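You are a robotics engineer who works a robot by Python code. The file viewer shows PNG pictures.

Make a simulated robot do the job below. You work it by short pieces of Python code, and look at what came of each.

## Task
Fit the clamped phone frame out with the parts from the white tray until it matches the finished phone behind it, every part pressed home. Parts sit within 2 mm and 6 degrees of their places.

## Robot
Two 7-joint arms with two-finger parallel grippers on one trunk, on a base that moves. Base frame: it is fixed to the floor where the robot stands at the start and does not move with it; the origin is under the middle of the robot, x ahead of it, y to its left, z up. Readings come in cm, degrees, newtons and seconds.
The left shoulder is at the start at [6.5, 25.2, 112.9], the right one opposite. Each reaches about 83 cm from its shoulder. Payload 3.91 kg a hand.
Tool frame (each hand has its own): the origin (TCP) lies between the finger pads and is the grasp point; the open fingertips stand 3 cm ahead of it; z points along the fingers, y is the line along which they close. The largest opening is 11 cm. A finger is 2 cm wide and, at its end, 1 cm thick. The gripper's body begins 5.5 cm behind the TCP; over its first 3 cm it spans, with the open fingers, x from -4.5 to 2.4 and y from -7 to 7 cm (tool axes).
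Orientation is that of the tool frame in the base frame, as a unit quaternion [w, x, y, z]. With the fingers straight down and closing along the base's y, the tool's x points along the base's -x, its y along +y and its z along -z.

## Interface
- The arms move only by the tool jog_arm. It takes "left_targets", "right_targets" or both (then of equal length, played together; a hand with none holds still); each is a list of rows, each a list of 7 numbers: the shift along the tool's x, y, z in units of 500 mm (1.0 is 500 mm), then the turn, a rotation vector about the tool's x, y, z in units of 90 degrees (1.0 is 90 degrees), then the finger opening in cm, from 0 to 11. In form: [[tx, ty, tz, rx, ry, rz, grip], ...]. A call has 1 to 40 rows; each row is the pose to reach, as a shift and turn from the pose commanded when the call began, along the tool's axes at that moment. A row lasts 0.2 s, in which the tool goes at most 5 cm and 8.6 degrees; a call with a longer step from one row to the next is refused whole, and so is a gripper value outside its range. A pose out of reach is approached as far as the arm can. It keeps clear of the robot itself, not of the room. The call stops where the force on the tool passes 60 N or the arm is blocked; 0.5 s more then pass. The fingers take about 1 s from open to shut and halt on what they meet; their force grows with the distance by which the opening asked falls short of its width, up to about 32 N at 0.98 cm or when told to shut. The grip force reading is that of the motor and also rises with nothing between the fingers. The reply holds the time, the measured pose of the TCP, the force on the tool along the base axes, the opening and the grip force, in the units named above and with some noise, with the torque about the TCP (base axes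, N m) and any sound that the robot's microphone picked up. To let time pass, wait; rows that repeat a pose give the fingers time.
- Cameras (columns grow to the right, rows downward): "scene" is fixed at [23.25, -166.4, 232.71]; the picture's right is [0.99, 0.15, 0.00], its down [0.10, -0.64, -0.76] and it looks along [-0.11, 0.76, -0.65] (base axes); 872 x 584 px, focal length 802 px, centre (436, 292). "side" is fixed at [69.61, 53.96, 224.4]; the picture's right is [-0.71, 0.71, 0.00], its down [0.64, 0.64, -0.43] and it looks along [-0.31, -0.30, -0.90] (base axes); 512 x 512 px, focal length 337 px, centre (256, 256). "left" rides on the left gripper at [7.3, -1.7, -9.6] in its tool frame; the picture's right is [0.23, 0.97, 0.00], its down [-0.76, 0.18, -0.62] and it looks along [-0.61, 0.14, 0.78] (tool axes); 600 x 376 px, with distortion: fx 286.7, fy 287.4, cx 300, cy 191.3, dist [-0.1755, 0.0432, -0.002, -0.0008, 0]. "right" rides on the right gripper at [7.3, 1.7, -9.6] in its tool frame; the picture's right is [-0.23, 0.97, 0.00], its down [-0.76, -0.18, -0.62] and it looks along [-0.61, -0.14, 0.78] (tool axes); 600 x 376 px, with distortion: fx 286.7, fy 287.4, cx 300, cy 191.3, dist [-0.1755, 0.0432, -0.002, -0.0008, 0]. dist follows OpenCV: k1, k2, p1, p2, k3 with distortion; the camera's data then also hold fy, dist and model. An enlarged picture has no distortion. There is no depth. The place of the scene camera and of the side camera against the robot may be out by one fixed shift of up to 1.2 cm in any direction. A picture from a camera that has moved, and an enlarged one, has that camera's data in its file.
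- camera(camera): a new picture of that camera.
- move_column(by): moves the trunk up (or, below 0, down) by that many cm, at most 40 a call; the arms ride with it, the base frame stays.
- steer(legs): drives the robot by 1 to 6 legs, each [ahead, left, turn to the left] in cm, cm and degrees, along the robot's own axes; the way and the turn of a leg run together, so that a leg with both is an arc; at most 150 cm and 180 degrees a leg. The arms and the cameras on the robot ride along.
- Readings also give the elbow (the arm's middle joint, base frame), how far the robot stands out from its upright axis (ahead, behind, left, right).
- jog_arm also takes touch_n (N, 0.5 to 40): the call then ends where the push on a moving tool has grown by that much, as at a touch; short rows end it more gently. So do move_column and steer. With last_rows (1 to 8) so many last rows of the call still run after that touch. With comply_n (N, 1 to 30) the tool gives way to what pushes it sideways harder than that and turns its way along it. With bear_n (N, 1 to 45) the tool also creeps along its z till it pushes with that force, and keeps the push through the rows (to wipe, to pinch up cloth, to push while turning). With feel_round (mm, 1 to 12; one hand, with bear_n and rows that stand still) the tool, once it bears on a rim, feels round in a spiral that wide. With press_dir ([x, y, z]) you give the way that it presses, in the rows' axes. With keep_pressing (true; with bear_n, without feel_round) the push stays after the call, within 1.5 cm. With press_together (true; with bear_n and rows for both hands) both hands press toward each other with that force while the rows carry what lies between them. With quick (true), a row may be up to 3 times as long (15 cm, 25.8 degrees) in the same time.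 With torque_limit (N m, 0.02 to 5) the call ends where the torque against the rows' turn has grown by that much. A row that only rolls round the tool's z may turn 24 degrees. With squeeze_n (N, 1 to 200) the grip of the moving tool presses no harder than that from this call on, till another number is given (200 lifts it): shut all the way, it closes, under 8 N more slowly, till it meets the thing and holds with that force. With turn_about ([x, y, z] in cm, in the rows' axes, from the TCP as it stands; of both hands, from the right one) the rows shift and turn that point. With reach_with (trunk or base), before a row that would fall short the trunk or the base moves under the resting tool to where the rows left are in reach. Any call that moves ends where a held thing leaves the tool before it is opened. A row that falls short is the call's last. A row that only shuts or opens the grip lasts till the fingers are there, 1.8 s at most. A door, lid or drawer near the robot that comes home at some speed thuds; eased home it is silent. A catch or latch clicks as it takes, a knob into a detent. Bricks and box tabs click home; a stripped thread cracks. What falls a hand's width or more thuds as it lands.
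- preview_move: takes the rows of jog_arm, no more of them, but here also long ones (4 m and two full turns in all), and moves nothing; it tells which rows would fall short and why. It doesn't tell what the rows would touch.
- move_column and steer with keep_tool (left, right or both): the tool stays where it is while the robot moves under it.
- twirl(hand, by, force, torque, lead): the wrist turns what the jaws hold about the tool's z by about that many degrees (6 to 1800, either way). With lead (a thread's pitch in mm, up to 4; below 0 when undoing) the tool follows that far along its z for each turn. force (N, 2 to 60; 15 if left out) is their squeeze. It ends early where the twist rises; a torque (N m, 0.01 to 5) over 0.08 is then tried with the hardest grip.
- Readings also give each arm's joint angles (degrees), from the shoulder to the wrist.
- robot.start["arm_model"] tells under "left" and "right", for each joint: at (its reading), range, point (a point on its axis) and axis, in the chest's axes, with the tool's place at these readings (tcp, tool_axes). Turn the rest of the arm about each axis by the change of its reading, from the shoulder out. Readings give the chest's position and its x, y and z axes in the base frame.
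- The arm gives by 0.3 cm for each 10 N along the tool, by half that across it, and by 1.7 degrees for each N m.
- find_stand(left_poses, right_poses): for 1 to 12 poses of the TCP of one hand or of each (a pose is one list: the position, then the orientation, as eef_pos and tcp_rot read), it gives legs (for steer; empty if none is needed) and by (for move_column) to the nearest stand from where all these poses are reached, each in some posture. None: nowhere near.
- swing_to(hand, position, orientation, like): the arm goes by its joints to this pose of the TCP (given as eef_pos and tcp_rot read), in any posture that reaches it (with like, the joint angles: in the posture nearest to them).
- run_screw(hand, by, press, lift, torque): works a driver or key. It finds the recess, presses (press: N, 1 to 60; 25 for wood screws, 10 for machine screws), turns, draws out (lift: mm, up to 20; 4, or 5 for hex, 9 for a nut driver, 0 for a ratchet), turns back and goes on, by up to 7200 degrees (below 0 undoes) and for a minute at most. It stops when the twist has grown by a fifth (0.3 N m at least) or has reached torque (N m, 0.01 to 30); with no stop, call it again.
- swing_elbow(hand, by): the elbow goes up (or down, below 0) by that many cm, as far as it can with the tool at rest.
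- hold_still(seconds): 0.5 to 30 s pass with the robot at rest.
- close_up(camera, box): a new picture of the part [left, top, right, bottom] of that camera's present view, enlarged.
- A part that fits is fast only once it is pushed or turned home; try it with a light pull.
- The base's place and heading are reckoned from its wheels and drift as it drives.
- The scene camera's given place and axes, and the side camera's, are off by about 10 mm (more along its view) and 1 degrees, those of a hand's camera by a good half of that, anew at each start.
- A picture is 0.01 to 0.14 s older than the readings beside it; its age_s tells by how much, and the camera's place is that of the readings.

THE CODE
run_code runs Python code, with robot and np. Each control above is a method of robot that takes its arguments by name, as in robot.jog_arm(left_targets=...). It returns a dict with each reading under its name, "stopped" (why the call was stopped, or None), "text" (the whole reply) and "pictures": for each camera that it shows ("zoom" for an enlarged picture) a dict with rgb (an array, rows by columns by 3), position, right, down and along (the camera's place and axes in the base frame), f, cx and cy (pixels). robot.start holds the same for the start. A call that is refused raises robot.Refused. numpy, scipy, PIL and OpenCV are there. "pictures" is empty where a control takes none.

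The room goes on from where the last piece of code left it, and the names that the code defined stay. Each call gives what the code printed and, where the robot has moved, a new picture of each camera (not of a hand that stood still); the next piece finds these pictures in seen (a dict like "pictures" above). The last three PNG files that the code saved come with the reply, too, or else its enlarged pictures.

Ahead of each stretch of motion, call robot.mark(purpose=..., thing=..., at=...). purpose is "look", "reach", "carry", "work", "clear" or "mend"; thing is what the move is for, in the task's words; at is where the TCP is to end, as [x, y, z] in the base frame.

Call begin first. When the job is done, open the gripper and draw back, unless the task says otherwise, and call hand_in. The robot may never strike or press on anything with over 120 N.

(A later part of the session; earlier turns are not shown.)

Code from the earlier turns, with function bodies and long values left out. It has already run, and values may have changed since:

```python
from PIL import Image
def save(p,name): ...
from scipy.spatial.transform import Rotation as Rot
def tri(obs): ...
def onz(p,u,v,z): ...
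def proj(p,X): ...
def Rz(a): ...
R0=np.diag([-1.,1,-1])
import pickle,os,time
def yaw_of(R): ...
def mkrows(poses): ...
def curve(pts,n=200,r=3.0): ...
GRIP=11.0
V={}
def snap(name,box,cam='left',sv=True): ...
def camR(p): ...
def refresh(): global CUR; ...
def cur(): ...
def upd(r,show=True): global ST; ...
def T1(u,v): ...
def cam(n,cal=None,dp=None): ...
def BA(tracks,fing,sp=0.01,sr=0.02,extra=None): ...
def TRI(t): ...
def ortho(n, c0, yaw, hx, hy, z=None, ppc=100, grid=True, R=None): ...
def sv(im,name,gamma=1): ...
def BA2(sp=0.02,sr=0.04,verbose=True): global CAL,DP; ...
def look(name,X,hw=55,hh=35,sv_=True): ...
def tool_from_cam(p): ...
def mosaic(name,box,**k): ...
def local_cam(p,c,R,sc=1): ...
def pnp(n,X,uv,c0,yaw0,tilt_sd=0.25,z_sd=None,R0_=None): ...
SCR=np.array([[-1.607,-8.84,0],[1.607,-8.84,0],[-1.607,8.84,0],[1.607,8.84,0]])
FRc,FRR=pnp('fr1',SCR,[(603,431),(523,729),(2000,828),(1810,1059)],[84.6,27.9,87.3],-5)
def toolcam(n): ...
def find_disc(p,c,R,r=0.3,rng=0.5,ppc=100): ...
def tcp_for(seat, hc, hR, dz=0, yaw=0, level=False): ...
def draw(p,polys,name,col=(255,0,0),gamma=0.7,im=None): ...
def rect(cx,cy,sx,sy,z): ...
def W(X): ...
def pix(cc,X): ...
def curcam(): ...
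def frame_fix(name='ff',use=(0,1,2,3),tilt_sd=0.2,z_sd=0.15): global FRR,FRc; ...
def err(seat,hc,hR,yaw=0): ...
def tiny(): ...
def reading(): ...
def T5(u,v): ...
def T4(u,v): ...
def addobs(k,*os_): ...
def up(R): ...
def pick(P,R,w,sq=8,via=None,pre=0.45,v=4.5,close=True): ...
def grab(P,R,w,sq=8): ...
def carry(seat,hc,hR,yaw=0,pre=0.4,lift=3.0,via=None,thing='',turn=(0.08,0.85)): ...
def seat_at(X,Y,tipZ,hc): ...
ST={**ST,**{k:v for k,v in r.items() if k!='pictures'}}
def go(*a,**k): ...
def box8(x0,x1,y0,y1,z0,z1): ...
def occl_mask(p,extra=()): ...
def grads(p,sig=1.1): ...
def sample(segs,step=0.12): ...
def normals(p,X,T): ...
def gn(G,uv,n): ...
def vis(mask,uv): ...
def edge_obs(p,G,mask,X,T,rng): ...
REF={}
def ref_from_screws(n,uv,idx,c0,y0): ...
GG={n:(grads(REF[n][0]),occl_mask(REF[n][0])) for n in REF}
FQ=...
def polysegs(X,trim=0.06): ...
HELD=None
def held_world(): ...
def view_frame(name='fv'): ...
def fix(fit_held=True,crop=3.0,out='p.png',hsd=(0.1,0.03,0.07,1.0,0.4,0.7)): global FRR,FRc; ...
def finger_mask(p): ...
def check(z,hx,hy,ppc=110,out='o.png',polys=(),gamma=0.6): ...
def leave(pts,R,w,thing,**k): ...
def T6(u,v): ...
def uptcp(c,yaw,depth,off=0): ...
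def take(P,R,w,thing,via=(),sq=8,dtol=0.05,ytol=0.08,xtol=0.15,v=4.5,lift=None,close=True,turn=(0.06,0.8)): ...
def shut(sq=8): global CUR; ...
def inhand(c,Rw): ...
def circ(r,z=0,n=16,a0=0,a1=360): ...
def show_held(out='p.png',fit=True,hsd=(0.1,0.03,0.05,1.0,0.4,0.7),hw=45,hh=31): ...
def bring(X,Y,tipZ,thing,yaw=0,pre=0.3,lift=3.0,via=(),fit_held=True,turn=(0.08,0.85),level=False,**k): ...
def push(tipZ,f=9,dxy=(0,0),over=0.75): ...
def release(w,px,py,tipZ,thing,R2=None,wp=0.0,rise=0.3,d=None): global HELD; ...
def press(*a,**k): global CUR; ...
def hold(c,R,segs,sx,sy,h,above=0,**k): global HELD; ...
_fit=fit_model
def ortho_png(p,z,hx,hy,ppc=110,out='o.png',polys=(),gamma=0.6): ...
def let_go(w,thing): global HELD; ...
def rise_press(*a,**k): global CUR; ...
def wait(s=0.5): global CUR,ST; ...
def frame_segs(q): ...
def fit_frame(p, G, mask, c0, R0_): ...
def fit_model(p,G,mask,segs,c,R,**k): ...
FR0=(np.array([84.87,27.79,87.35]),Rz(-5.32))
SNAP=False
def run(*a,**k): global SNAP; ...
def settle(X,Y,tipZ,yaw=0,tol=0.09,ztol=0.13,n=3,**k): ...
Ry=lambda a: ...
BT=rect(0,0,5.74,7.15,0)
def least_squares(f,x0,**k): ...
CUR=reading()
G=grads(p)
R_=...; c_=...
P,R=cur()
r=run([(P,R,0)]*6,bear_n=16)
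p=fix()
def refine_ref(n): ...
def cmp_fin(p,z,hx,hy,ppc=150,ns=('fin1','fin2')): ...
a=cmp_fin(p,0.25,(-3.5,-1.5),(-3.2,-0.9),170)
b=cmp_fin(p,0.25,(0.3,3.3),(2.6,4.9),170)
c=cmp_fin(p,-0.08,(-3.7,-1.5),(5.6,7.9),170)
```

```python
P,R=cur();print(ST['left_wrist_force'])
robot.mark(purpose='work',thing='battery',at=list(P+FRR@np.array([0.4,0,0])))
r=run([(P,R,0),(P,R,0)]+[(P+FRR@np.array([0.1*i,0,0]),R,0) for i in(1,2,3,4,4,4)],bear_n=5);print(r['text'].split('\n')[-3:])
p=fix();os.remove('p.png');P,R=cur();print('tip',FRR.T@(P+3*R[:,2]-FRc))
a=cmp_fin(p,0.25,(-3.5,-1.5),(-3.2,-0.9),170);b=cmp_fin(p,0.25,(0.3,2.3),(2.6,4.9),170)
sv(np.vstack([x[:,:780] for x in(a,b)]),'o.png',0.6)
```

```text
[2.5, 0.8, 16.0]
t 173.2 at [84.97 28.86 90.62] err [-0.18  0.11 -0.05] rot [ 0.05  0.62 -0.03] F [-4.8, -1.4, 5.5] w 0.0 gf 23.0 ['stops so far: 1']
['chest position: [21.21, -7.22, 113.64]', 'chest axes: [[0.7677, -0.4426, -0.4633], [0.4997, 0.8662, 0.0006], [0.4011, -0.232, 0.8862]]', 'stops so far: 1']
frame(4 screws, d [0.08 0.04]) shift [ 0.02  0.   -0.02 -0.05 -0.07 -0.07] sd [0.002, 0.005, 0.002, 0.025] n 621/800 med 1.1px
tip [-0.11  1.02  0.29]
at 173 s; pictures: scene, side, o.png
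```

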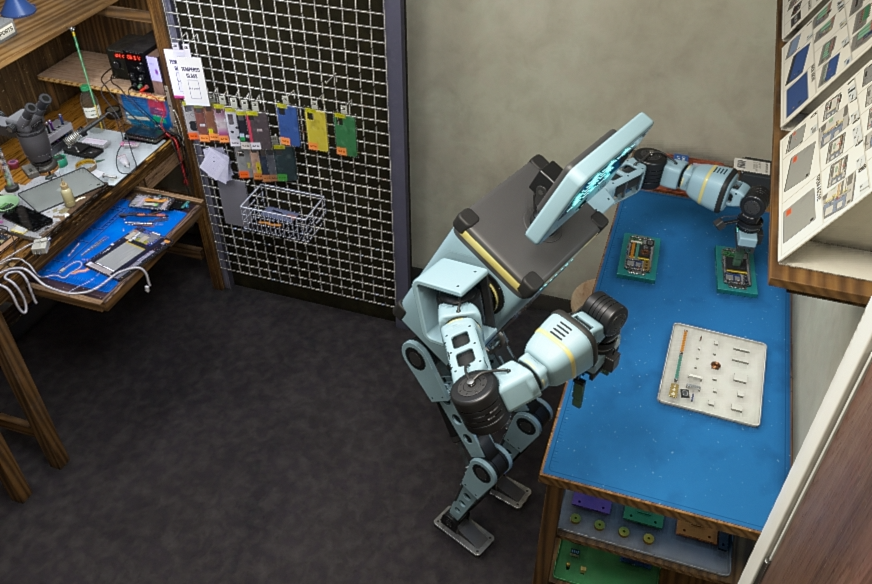

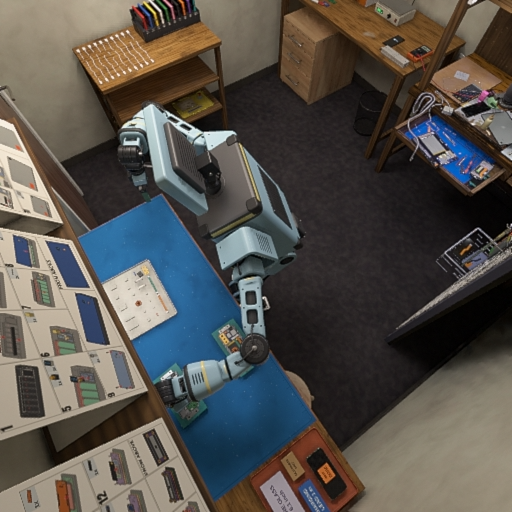

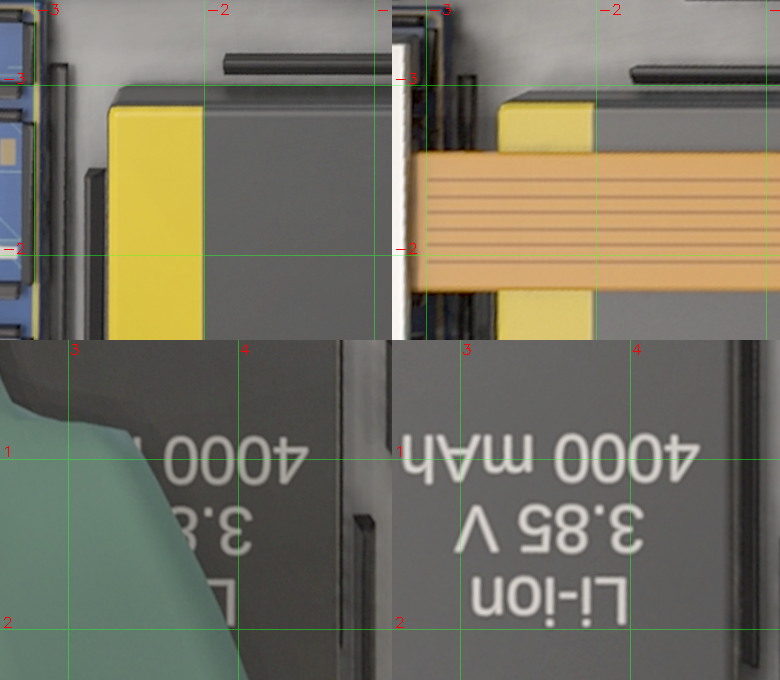

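```python
P,R=cur();robot.mark(purpose='work',thing='battery',at=list(P))
d=-FRR@np.array([0.25,0.05,0])
r=run([(P+d*0.5,R,0)]+[(P+d,R,0)]*13,bear_n=16);print(SNAP)
if not SNAP:
    P,R=cur();r=run([(P,R,0)]*10,bear_n=26);print(SNAP)
tiny()
```

```text
t 176.2 at [84.93 28.82 90.66] err [ 0.21 -0.01  0.04] rot [-0.04 -0.32  0.05] F [-0.8, 1.5, 16.3] w 0.0 gf 22.1 ['stops so far: 1']
False
t 178.4 at [84.92 28.82 90.66] err [-0.  0.  0.] rot [-0.05 -0.1   0.  ] F [0.1, 0.7, 26.0] w 0.0 gf 23.0 ['stops so far: 1']
False
at 178 s; pictures: scene, side, n.png
```

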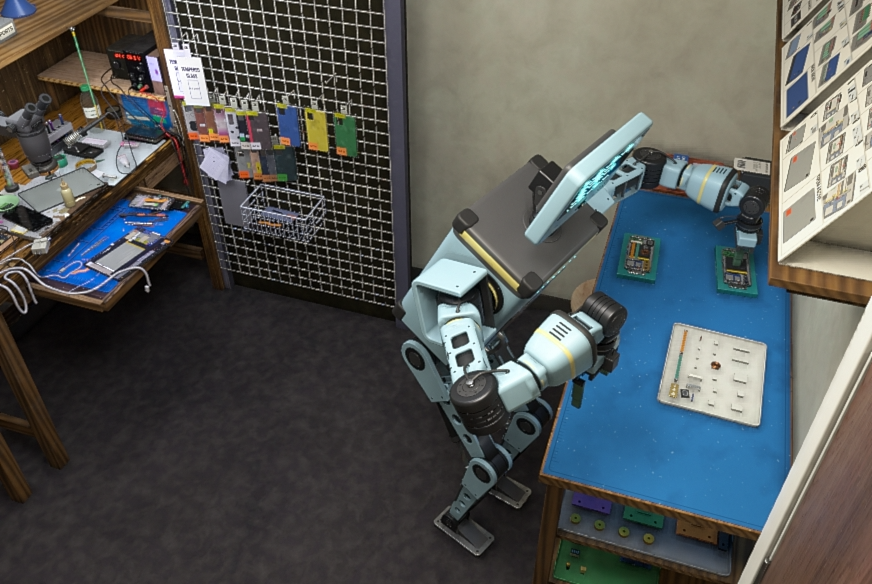

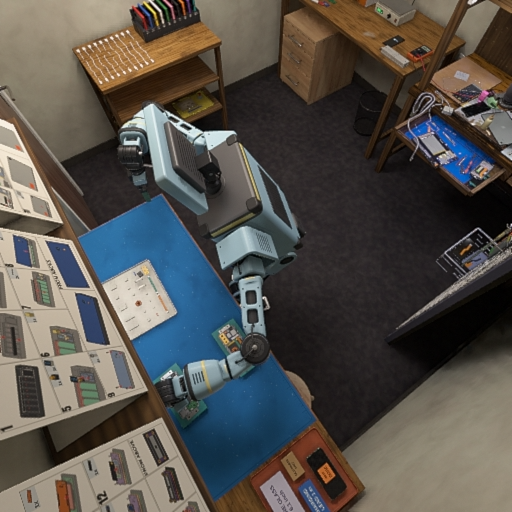

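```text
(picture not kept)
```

```python
p=fix();os.remove('p.png');P,R=cur();print('tip',FRR.T@(P+3*R[:,2]-FRc))
a=cmp_fin(p,0.25,(-3.5,-1.5),(-3.2,-0.9),170);b=cmp_fin(p,0.25,(0.3,2.3),(2.6,4.9),170)
sv(np.vstack([x[:,:780] for x in(a,b)]),'o.png',0.6)
print(robot.camera(camera='left')['text'])
```

```text
frame(4 screws, d [ 0.08 -0.01]) shift [-0.    0.01  0.02 -0.05 -0.1  -0.02] sd [0.002, 0.006, 0.002, 0.026] n 645/800 med 1.1px
tip [-0.11  1.02  0.29]
taken
at 178 s; pictures: o.png
```

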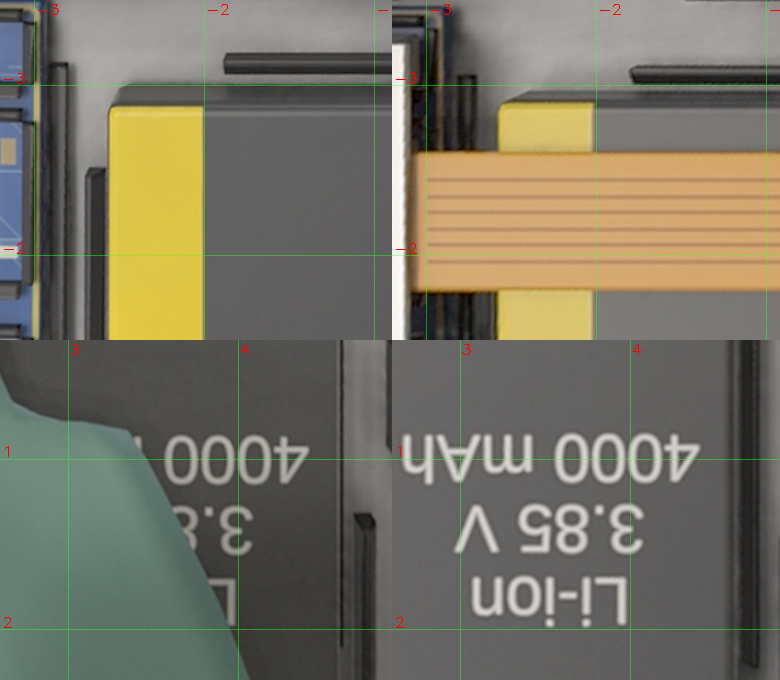

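```python
P,R=cur();robot.mark(purpose='work',thing='battery',at=list(P-FRR@np.array([0.5,0,0])))
r=run([(P,R,0)]*4+[(P-FRR@np.array([0.15*i,0,0]),R,0) for i in(1,2,3,4,4,4)],bear_n=4);print(SNAP)
p=fix();os.remove('p.png');P,R=cur();print('tip',FRR.T@(P+3*R[:,2]-FRc))
a=cmp_fin(p,0.25,(-3.5,-1.5),(-3.2,-0.9),170);b=cmp_fin(p,0.25,(0.3,2.3),(2.6,4.9),170)
sv(np.vstack([x[:,:780] for x in(a,b)]),'o.png',0.6)
```

```text
t 180.6 at [84.37 28.83 90.73] err [ 0.04 -0.05  0.07] rot [ 0.07  0.14 -0.11] F [3.1, -0.9, 5.2] w 0.0 gf 22.7 ['stops so far: 1']
False
frame(4 screws, d [ 0.07 -0.01]) shift [-0.04  0.01  0.07 -0.14 -0.21  0.02] sd [0.002, 0.006, 0.003, 0.03] n 590/800 med 0.6px
tip [-0.62  0.98  0.32]
at 181 s; pictures: scene, left, side, o.png
```

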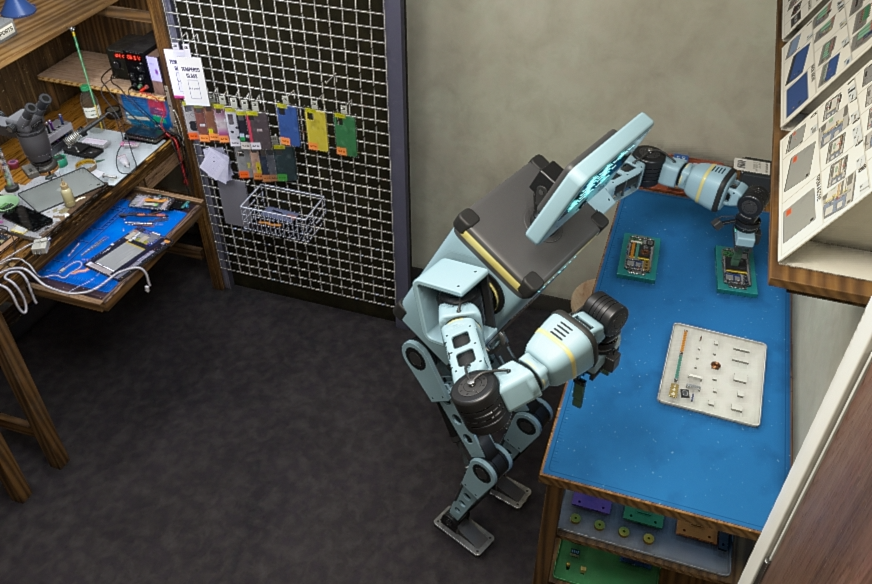

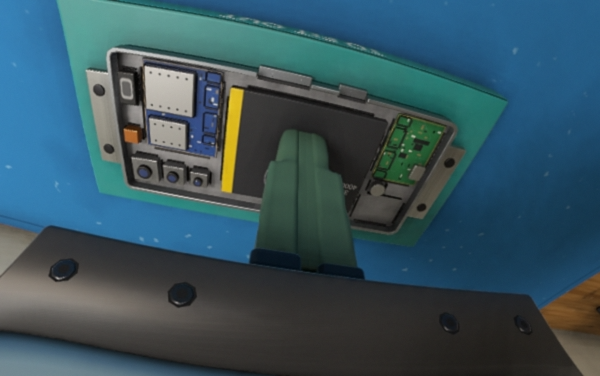

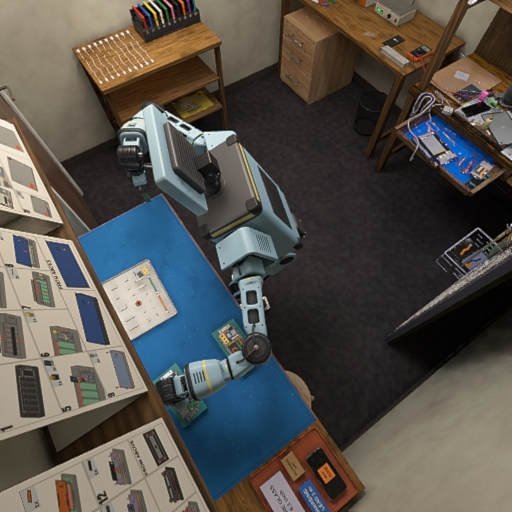

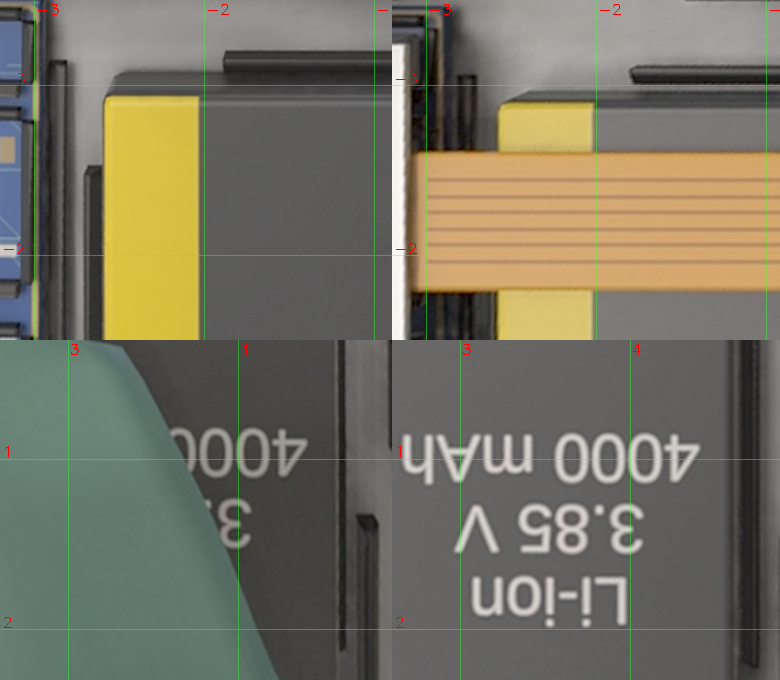

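```python
CUR=(CUR[0]-[0.05,0,0.12],CUR[1])
c=np.array([71.67,-2.96,86.66])
take(*uptcp(c,-12.7,0.17),1.95,'red button',lift=3.2,via=[c+[2,6,6.5]],dtol=0.06,ytol=0.1,xtol=0.3)
hold(*inhand(c,None),polysegs(rect(0,0,0.3,1.2,0),0.08),0.3,1.2,0.5,0,ytol=2.0,sd=(0.12,0.02,0.025,4.0,0.3,0.5));print(HELD['c'])
assert 1.0<ST['left_width']<1.25
bring(-3.775,2.63,0.78,'red button',pre=0.25,crop=1.8)
```

```text
t 183.5 at [71.56 -3.01 89.72] err [-0.11 -0.05  0.13] rot [0.02 0.23 0.17] F [-0.7, -0.2, 0.0] w 1.89 gf 0.1 ['stops so far: 1']
t 184.1 at [71.62 -2.97 89.47] err [-0.03  0.   -0.07] rot [ 0.03 -0.    0.02] F [0.0, -0.3, 0.0] w 1.89 gf 0.0 ['stops so far: 1']
  grasp offset [-0.05 -0.02 -0.02]
t 185.1 at [71.62 -2.97 89.46] err [ 0.    0.   -0.01] rot [-0. -0.  0.] F [-1.5, 0.2, 0.1] w 1.1 gf 12.6 ['stops so far: 1']
[ 0.06  0.   -2.8 ]
t 188.1 at [81.36 30.88 91.28] err [ 0.03  0.09 -0.16] rot [-0.37 -0.18 -0.31] F [0.5, -0.3, 0.0] w 1.1 gf 12.1 ['stops so far: 1']
frame(3 screws, d [-0.1  -0.04]) shift [ 0.05  0.   -0.05 -0.07 -0.14 -0.12] sd [0.003, 0.008, 0.005, 0.057] n 349/800 med 0.8px
held shift [-0.01  0.    0.   -0.53  0.   -0.15] sd [0.016, 0.02, 0.025, 1.39] n 33/44 med 1.5px
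  in hand [ 0.04  0.   -2.8 ] [ 0.   -0.15 -0.53]
part-seat (frame axes) [0.09 0.13 0.22] yaw -0.92 tip Z 1.00
at 188 s; pictures: scene, left, side, p.png
```

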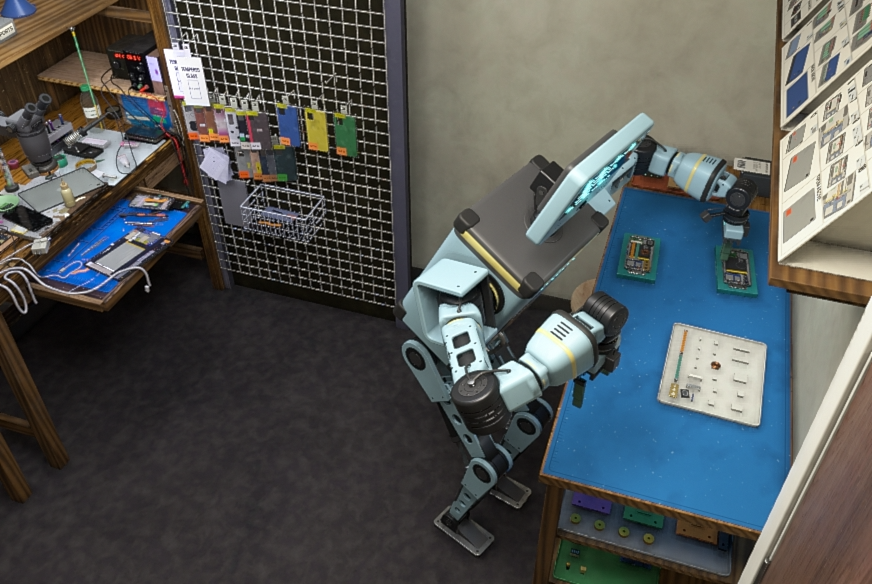

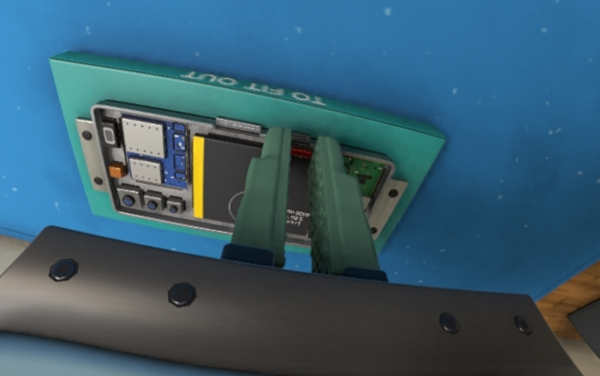

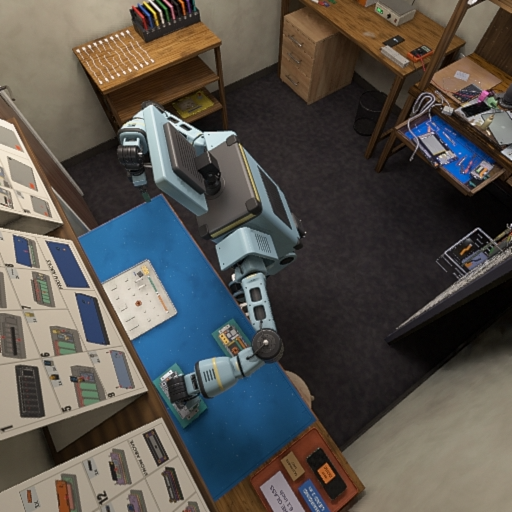

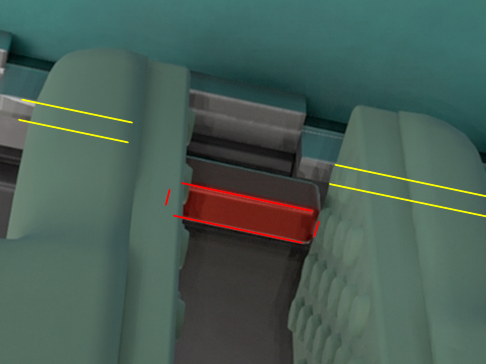

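```python
def lower(X,Y,tipZ,yaw=0,f=3,step=0.1,gain=0.7):
    e=err(seat_at(X,Y,tipZ,HELD['c']),HELD['c'],HELD['R'],yaw);P,R=cur();P=P-FRR@np.array([gain*e[0],gain*e[1],0]);n=max(1,int(np.ceil(e[2]/step)))
    r=run([(P-[0,0,e[2]*i/n],R,GRIP) for i in range(1,n+1)],touch_n=f);fix(True,crop=1.8)
    return err(seat_at(X,Y,tipZ,HELD['c']),HELD['c'],HELD['R'],yaw)
ok=settle(-3.76,2.63,0.76,tol=0.07,n=2,crop=1.8)
e=lower(-3.76,2.63,0.42)
```

```text
part-seat (frame axes) [0.07 0.13 0.24] yaw -0.92 tip Z 1.00
t 189.0 at [81.43 30.78 91.05] err [0.14 0.01 0.  ] rot [0.06 0.02 0.01] F [-0.1, 0.3, -0.6] w 1.1 gf 12.0 ['stops so far: 1']
frame(3 screws, d [ 0.05 -0.02]) shift [ 0.03 -0.03 -0.02  0.08  0.07 -0.18] sd [0.003, 0.007, 0.005, 0.055] n 367/800 med 1.0px
part-seat (frame axes) [ 0.03  0.05 -0.03] yaw -1.05 tip Z 0.73
part-seat (frame axes) [0.03 0.05 0.31] yaw -1.05 tip Z 0.73
t 190.1 at [81.45 30.74 90.81] err [ 0.04 -0.01  0.07] rot [-0.06 -0.06  0.01] F [0.0, -0.1, 0.7] w 1.1 gf 12.4 ['stops so far: 1']
frame(3 screws, d [ 0.05 -0.06]) shift [ 0.   -0.    0.02  0.01 -0.04 -0.23] sd [0.003, 0.007, 0.004, 0.053] n 358/800 med 0.9px
held shift [-0.02 -0.    0.    0.11  0.   -0.1 ] sd [0.016, 0.02, 0.025, 1.269] n 24/44 med 0.8px
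  in hand [ 0.04 -0.   -2.8 ] [ 0.   -0.1   0.11]
part-seat (frame axes) [0.08 0.02 0.04] yaw -0.33 tip Z 0.46
at 190 s; pictures: scene, left, side, p.png
```

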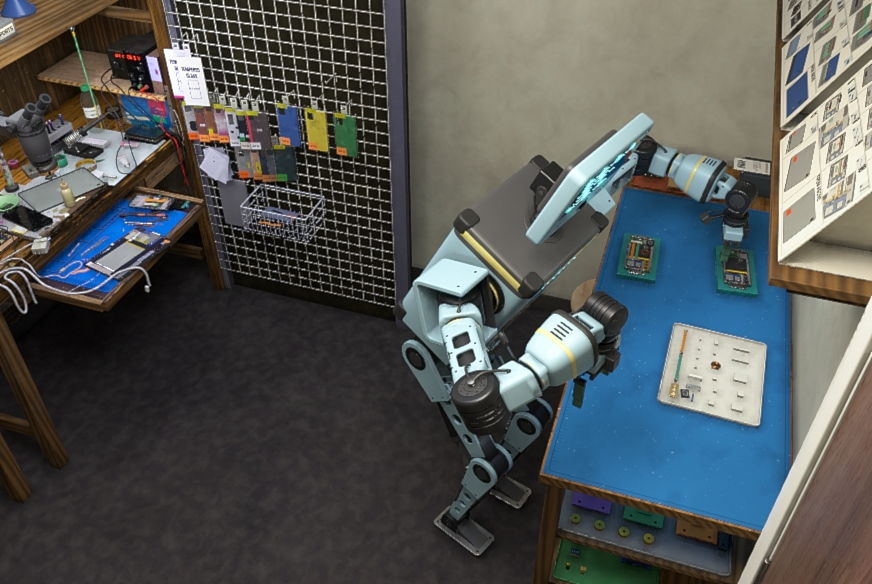

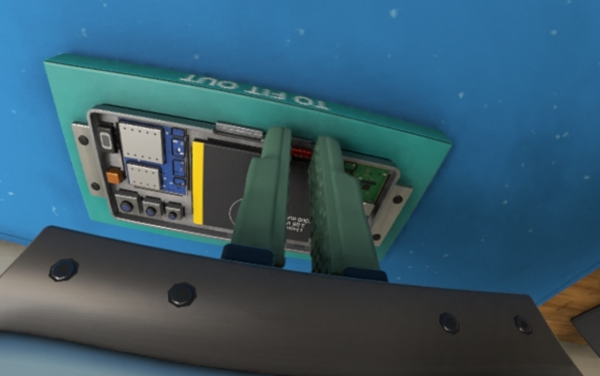

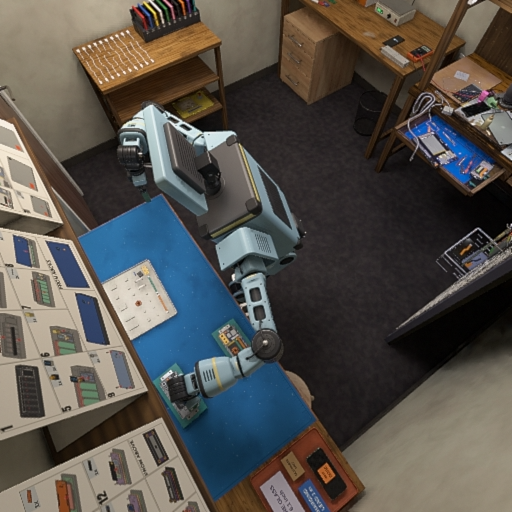

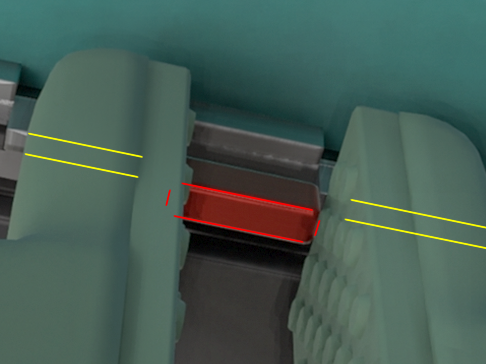

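```python
ok=settle(-3.775,2.64,0.42,tol=0.055,n=3,crop=1.8);assert ok
let_go(1.55,'red button')
check(0.38,(-4.8,-2.6),(1,4.2),ppc=150,polys=[rect(-3.775,2.63,.3,1.2,0)]);
```

```text
part-seat (frame axes) [0.1  0.01 0.04] yaw -0.33 tip Z 0.46
t 190.4 at [81.44 30.75 90.76] err [ 0.07  0.01 -0.01] rot [-0.04 -0.02  0.02] F [1.7, 0.2, 2.0] w 1.1 gf 12.3 ['stops so far: 1']
frame(3 screws, d [-0.01 -0.04]) shift [ 0.03 -0.02 -0.02  0.1   0.   -0.18] sd [0.003, 0.007, 0.004, 0.055] n 371/800 med 1.2px
part-seat (frame axes) [0.11 0.02 0.02] yaw -0.40 tip Z 0.44
t 190.7 at [81.41 30.74 90.76] err [ 0.01 -0.01 -0.  ] rot [ 0.04 -0.07 -0.01] F [2.6, 0.3, 2.7] w 1.1 gf 12.4 ['stops so far: 1']
frame(3 screws, d [ 0.01 -0.05]) shift [ 0.03  0.   -0.01  0.09 -0.05 -0.19] sd [0.003, 0.007, 0.004, 0.054] n 363/800 med 1.0px
part-seat (frame axes) [0.08 0.   0.02] yaw -0.40 tip Z 0.44
t 191.0 at [81.41 30.74 90.76] err [ 0.04 -0.   -0.  ] rot [ 0.01 -0.01 -0.01] F [2.2, 0.8, 1.5] w 1.1 gf 12.3 ['stops so far: 1']
frame(3 screws, d [ 0.01 -0.04]) shift [ 0.03 -0.01 -0.02  0.12 -0.05 -0.17] sd [0.003, 0.007, 0.004, 0.054] n 362/800 med 1.0px
part-seat (frame axes) [0.08 0.01 0.02] yaw -0.45 tip Z 0.44
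Traceback (most recent call last):
  File "code95", line 2, in <module>
    ok=settle(-3.775,2.64,0.42,tol=0.055,n=3,crop=1.8);assert ok
                                                              ^^
AssertionError
at 191 s; pictures: scene, side, p.png
```

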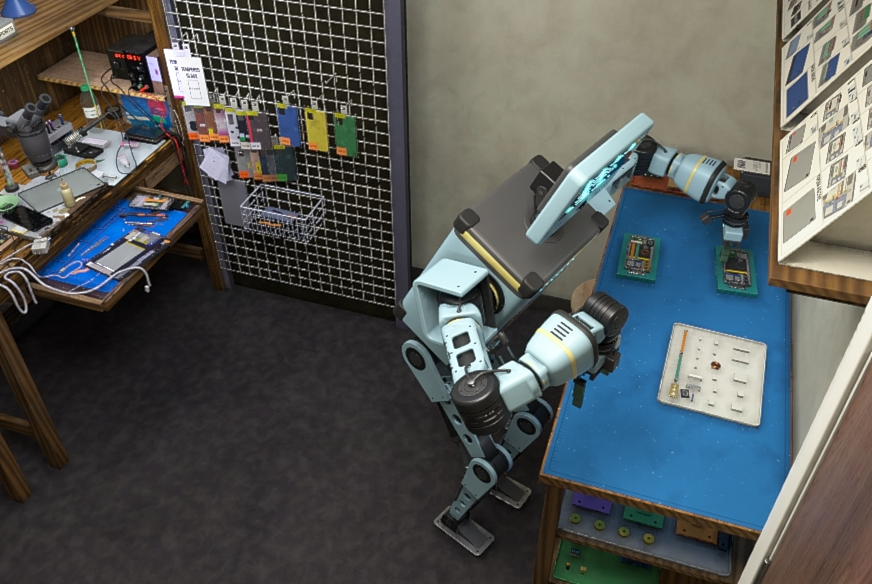

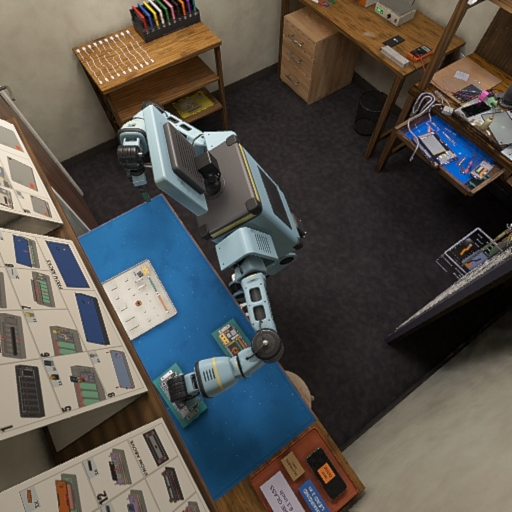

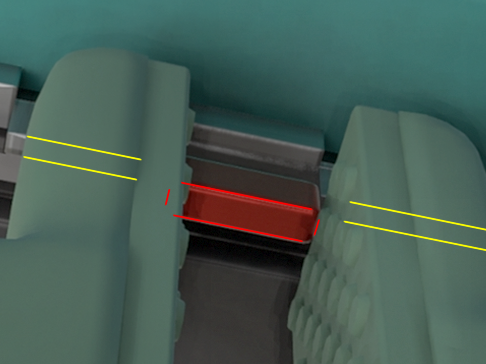

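```python
P,R=cur();run([(P+[0.02,0,0.1],R,GRIP),(P+[0.02,0,0.1],R,GRIP)]);fix(True,crop=1.8);e=err(seat_at(-3.775,2.64,0.46,HELD['c']),HELD['c'],HELD['R'])
assert abs(e[0])<0.07
let_go(1.55,'red button')
check(0.38,(-4.8,-2.6),(1,4.2),ppc=150,polys=[rect(-3.775,2.63,.3,1.2,0)]);
```

```text
t 191.5 at [81.38 30.7  90.69] err [-0.05 -0.04 -0.17] rot [0.13 0.22 0.02] F [0.8, 0.8, 0.9] w 1.1 gf 11.9 ['stops so far: 1']
frame(3 screws, d [-0.07 -0.02]) shift [0.01 0.07 0.03 0.03 0.03 0.15] sd [0.004, 0.008, 0.005, 0.056] n 356/800 med 0.6px
held shift [-0.01 -0.    0.    1.58 -0.01 -0.12] sd [0.016, 0.02, 0.025, 1.203] n 27/44 med 1.3px
  in hand [ 0.05 -0.   -2.8 ] [-0.01 -0.12  1.58]
part-seat (frame axes) [ 0.15 -0.14 -0.16] yaw 1.13 tip Z 0.30
Traceback (most recent call last):
  File "code96", line 3, in <module>
    assert abs(e[0])<0.07
           ^^^^^^^^^^^^^^
AssertionError
at 192 s; pictures: scene, side, p.png
```

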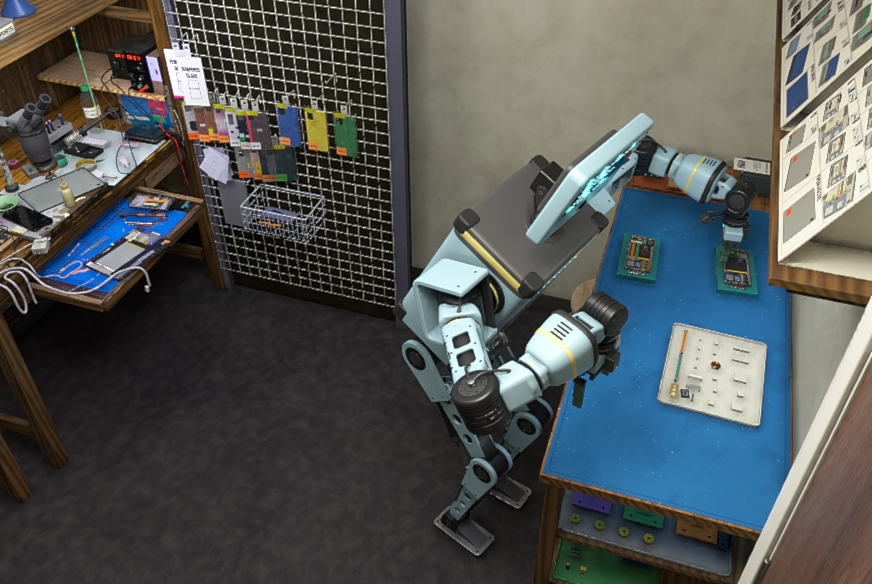

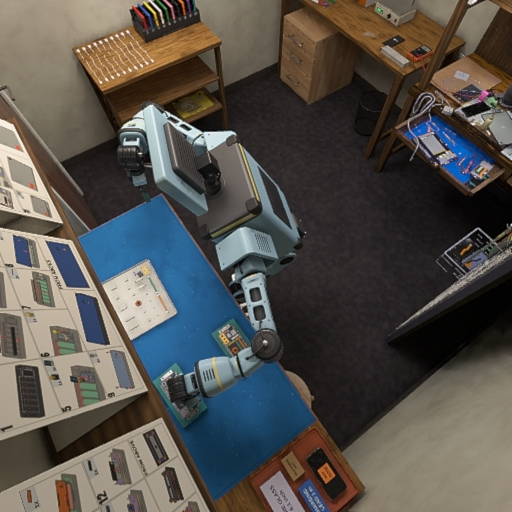

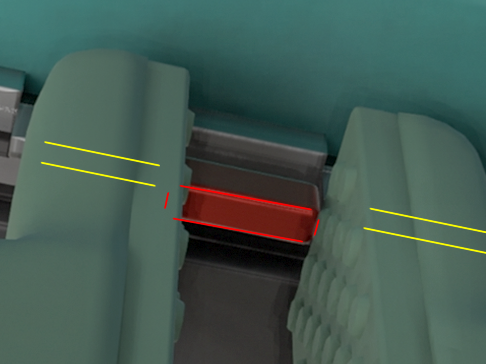

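```python
p=cam('fv');im=draw(p,[W(np.array(s_)) for s_ in frame_segs(FQ)],None,(255,255,0));Image.fromarray(im[150:,:]).save('o.png');print(im.shape)
uv=[];Xs=[]
for X in SCR:
    w,q,rr,sd=find_disc(p,W(X),FRR,rng=0.3);print(q,sd)
    if q>0.7: uv.append(w);Xs.append(X)
c_,R_=pnp(p,Xs,uv,FR0[0],-5.32,tilt_sd=0.15,z_sd=0.06);P,R=cur();print(R_.T@(held_world()[0]-c_),R_.T@(P+3*R[:,2]-c_))
```

```text
(1137, 2633, 3)
0.7827339 0.015224083749851638
0.7713279 0.01794293764418367
0.89784855 0.013223925516910588
0.8330731 0.026487989651437248
pnp [84.893, 27.74, 87.231, -5.207, 0.026, 0.032] res px [-0.  -0.3 -0.3  0.4 -0.2  0.1  0.5  0.1]
[-3.71  2.61  0.66] [-3.76  2.61  0.46]
at 192 s; pictures: none, as the robot has not moved
```

```python
def fit_frame(p,G,mask,c0,R0_):
    ds=[];uvs=[];Xs=[]
    for X in SCR:
        Xw=c0+R0_@X;uv=proj(p,Xw+np.array([a for a,b in circ(0.36)]))
        if (uv.min()<0) or uv[:,0].max()>=mask.shape[1] or uv[:,1].max()>=mask.shape[0] or vis(mask,uv).mean()<0.5: continue
        w,q,rr,sd=find_disc(p,Xw,R0_,rng=0.3)
        if q>0.72 and 0.27<rr<0.335 and sd<0.045: ds.append((onz(p,*w,Xw[2])-Xw,1/np.linalg.norm(Xw-p['position'])**4));uvs.append(w);Xs.append(X)
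    if len(Xs)>=3: return pnp(p,Xs,uvs,c0,-5.3,tilt_sd=0.15,z_sd=0.06)
    d=np.average([a for a,b in ds],0,[b for a,b in ds]) if ds else np.zeros(3)
    return _fit(p,G,mask,frame_segs(FQ),c0+d,R0_,sd=(0.1,0.1,0.06,0.3,0.15,0.15),search=0.06 if ds else 0.1,tag='frame(%d screws, d %s)'%(len(ds),d[:2].round(2)))
FR0=(np.array([84.9,27.77,87.33]),Rz(-5.3))
P,R=cur();run([(P+[-0.07,0.01,0.04],R,GRIP),(P+[-0.07,0.01,0.04],R,GRIP)]);fix(False,crop=1.8);e=err(seat_at(-3.775,2.63,0.46,HELD['c']),HELD['c'],HELD['R'])
assert abs(e[0])<0.07
let_go(1.55,'red button')
check(0.38,(-4.8,-2.6),(1,4.2),ppc=150,polys=[rect(-3.775,2.63,.3,1.2,0)]);
```

```text
t 192.0 at [81.4  30.64 90.82] err [ 0.09 -0.07  0.09] rot [-0.08 -0.06  0.02] F [-0.4, 0.3, 0.6] w 1.1 gf 11.8 ['stops so far: 1']
pnp [84.912, 27.723, 87.289, -5.218, 0.022, 0.011] res px [ 0.1 -0.1 -0.1  0.2  0.1  0. ]
part-seat (frame axes) [ 0.07 -0.07  0.07] yaw 1.08 tip Z 0.53
Traceback (most recent call last):
  File "code98", line 14, in <module>
    assert abs(e[0])<0.07
           ^^^^^^^^^^^^^^
AssertionError
at 192 s; pictures: scene, side, p.png
```

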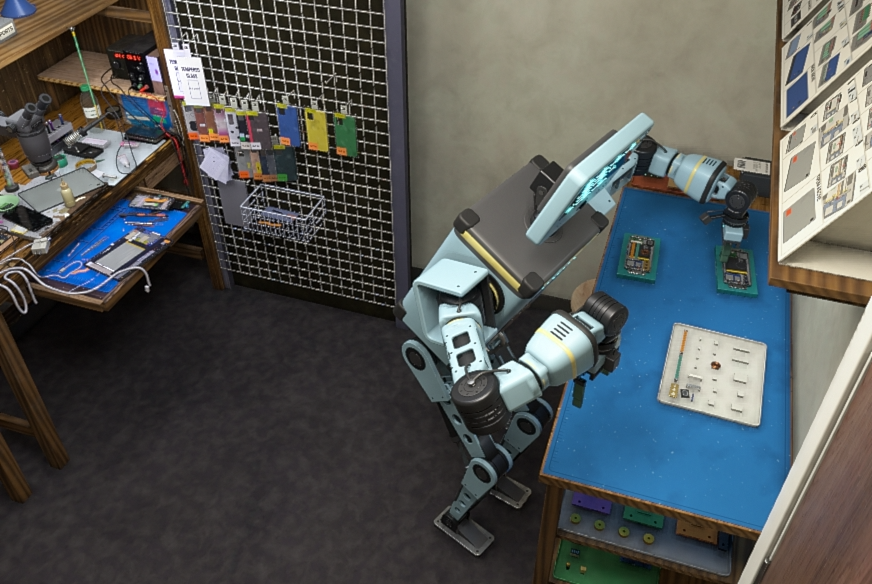

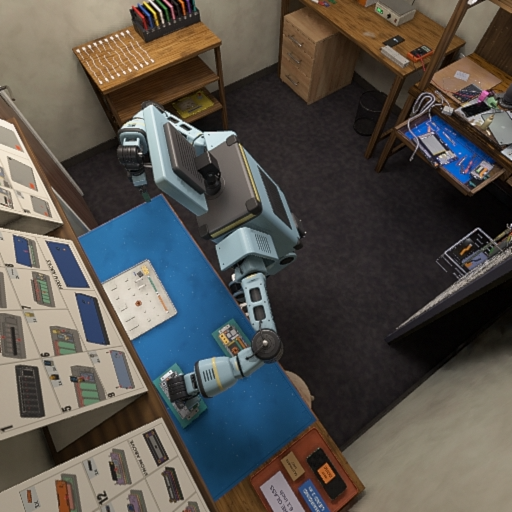

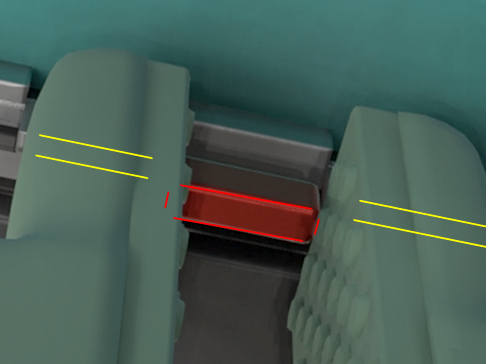

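```python
let_go(1.55,'red button')
check(0.38,(-4.8,-2.6),(1,4.2),ppc=150,polys=[rect(-3.775,2.63,.3,1.2,0)]);
```

```text
t 192.6 at [81.4  30.63 90.84] err [ 0.   -0.01  0.02] rot [-0.   -0.01 -0.06] F [1.4, -0.2, 0.7] w 1.53 gf 0.1 ['stops so far: 1']
pnp [84.904, 27.724, 87.285, -5.225, 0.05, 0.032] res px [ 0.4  0.  -0.6  0.2  0.1 -0.1]
at 193 s; pictures: scene, left, side, o.png
```

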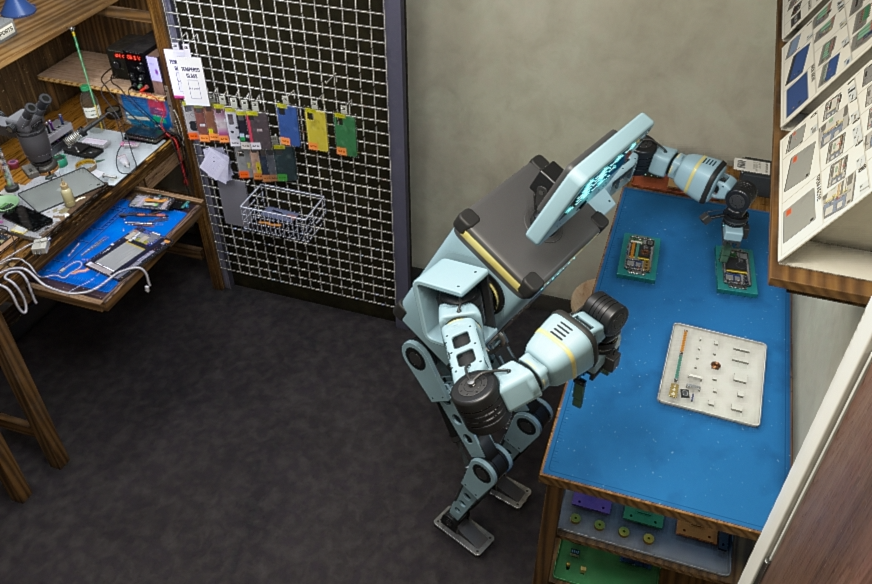

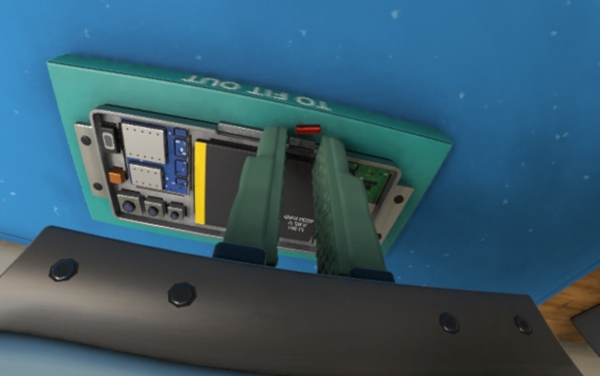

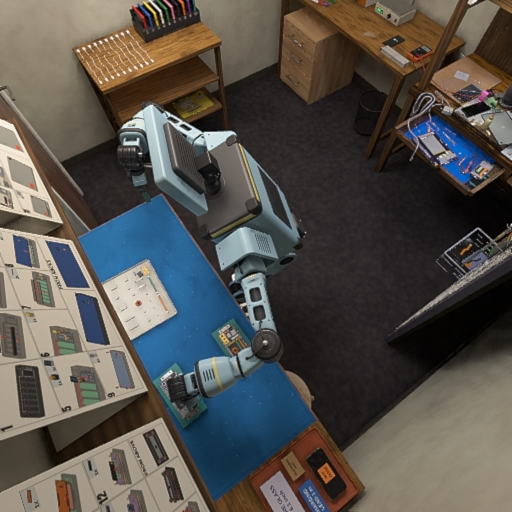

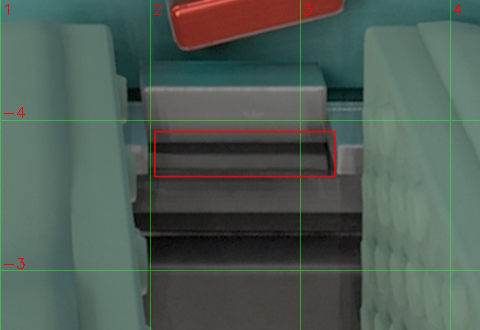

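```python
p=cam(look('h',W([-4.8,2.7,-0.3]),48,31,False));save(V['h'],'a.png')
ortho_png(p,-0.1,(-6.2,-3.3),(0.8,4.6),ppc=200)
print(FRR.T@(p['position']-FRc))
# height of the holder's top from its corners in stored views
for a,b in [((2358,517),None),((1700,1289),None)]:
    p_,c_,R_=REF['fr1'];print([(R_.T@(onz(p_,*a,c_[2]+z)-c_)).round(2) for z in(-0.35,-0.5,-0.65)])
print(REF['fin1'][2].T@(tri([(REF['fin1'][0],236,852),(local_cam(REF['fin2'][0],REF['fin2'][1]-REF['fin2'][2]@REF['fin1'][2].T@REF['fin1'][1],REF['fin2'][2]@REF['fin1'][2].T),156,1151)])[0]-REF['fin1'][1]))
r=robot.close_up(camera='side',box=[178,378,208,408]);save(r['pictures']['zoom'],'b.png')
```

```text
[-10.58   1.17  12.38]
[array([-5.45, 10.28, -0.36]), array([-5.45, 10.43, -0.51]), array([-5.46, 10.58, -0.66])]
[array([ 5.34, 10.32, -0.35]), array([ 5.42, 10.47, -0.5 ]), array([ 5.49, 10.63, -0.65])]
[  5.44 -10.45  -0.52]
at 193 s; pictures: a.png, o.png, b.png
```

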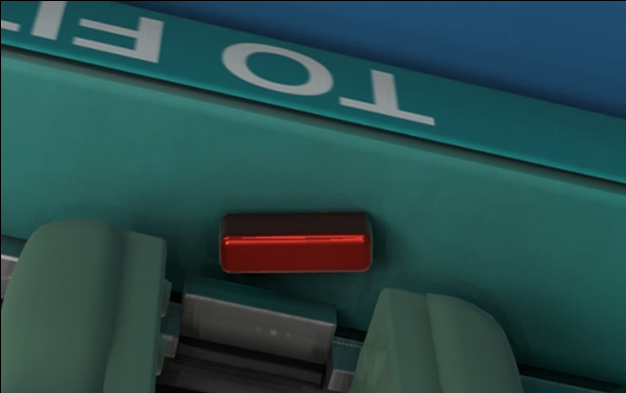

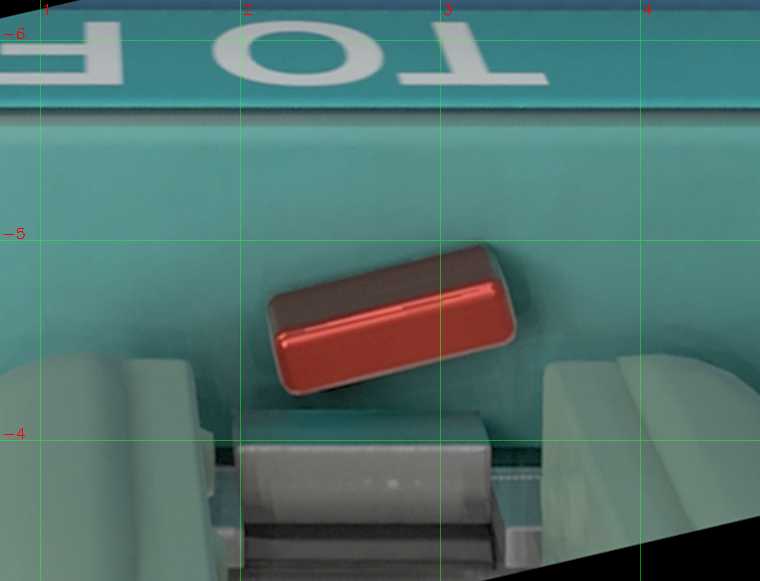

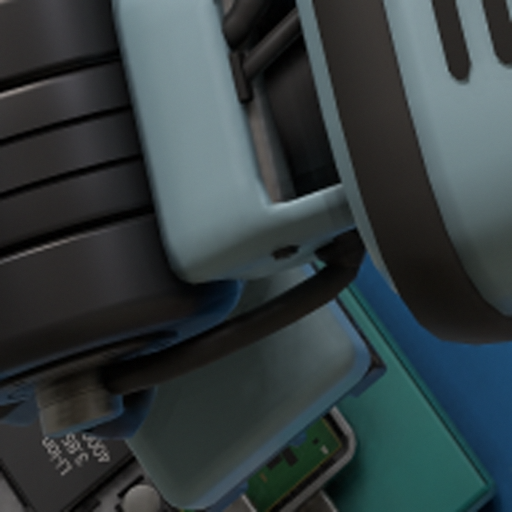

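```python
rb=np.array([-4.555,2.77,-0.01]);phi=10.5
Rg=FRR@Rz(phi)@R0;Pg=W(rb+Rz(phi)@np.array([-0.68,0,3-0.1]))
robot.mark(purpose='mend',thing='red button',at=list(Pg))
P,R=cur();Pa=np.r_[Pg[:2],P[2]+0.05]
run([(P+(Pa-P)*s_,Rot.from_rotvec(s_*Rot.from_matrix(Rg@R.T).as_rotvec()).as_matrix()@R,1.55) for s_ in(0.25,0.7,1,1)])
p=fix();os.remove('p.png');P,R=cur();print('tip',FRR.T@(P+3*R[:,2]-FRc),'want',rb+Rz(phi)@np.array([-0.68,0,-0.1]),yaw_of(FRR.T@R))
ortho_png(p,-0.01,(-6.2,-3.3),(0.8,4.6),ppc=160,polys=[rb+rect(0,0,.3,1.17,0)@Rz(13.4).T])
```

```text
t 193.7 at [79.96 30.85 90.78] err [ 0.02  0.02 -0.1 ] rot [0.23 0.15 0.04] F [0.5, -0.1, 0.8] w 1.53 gf 0.0 ['stops so far: 1']
frame(2 screws, d [ 0.09 -0.06]) shift [-0.04  0.06  0.07 -0.09 -0.17  0.1 ] sd [0.016, 0.017, 0.023, 0.064] n 271/800 med 0.7px
tip [-5.26  2.61  0.38] want [-5.22  2.65 -0.11] 10.704033384420008
at 194 s; pictures: scene, left, side, o.png
```

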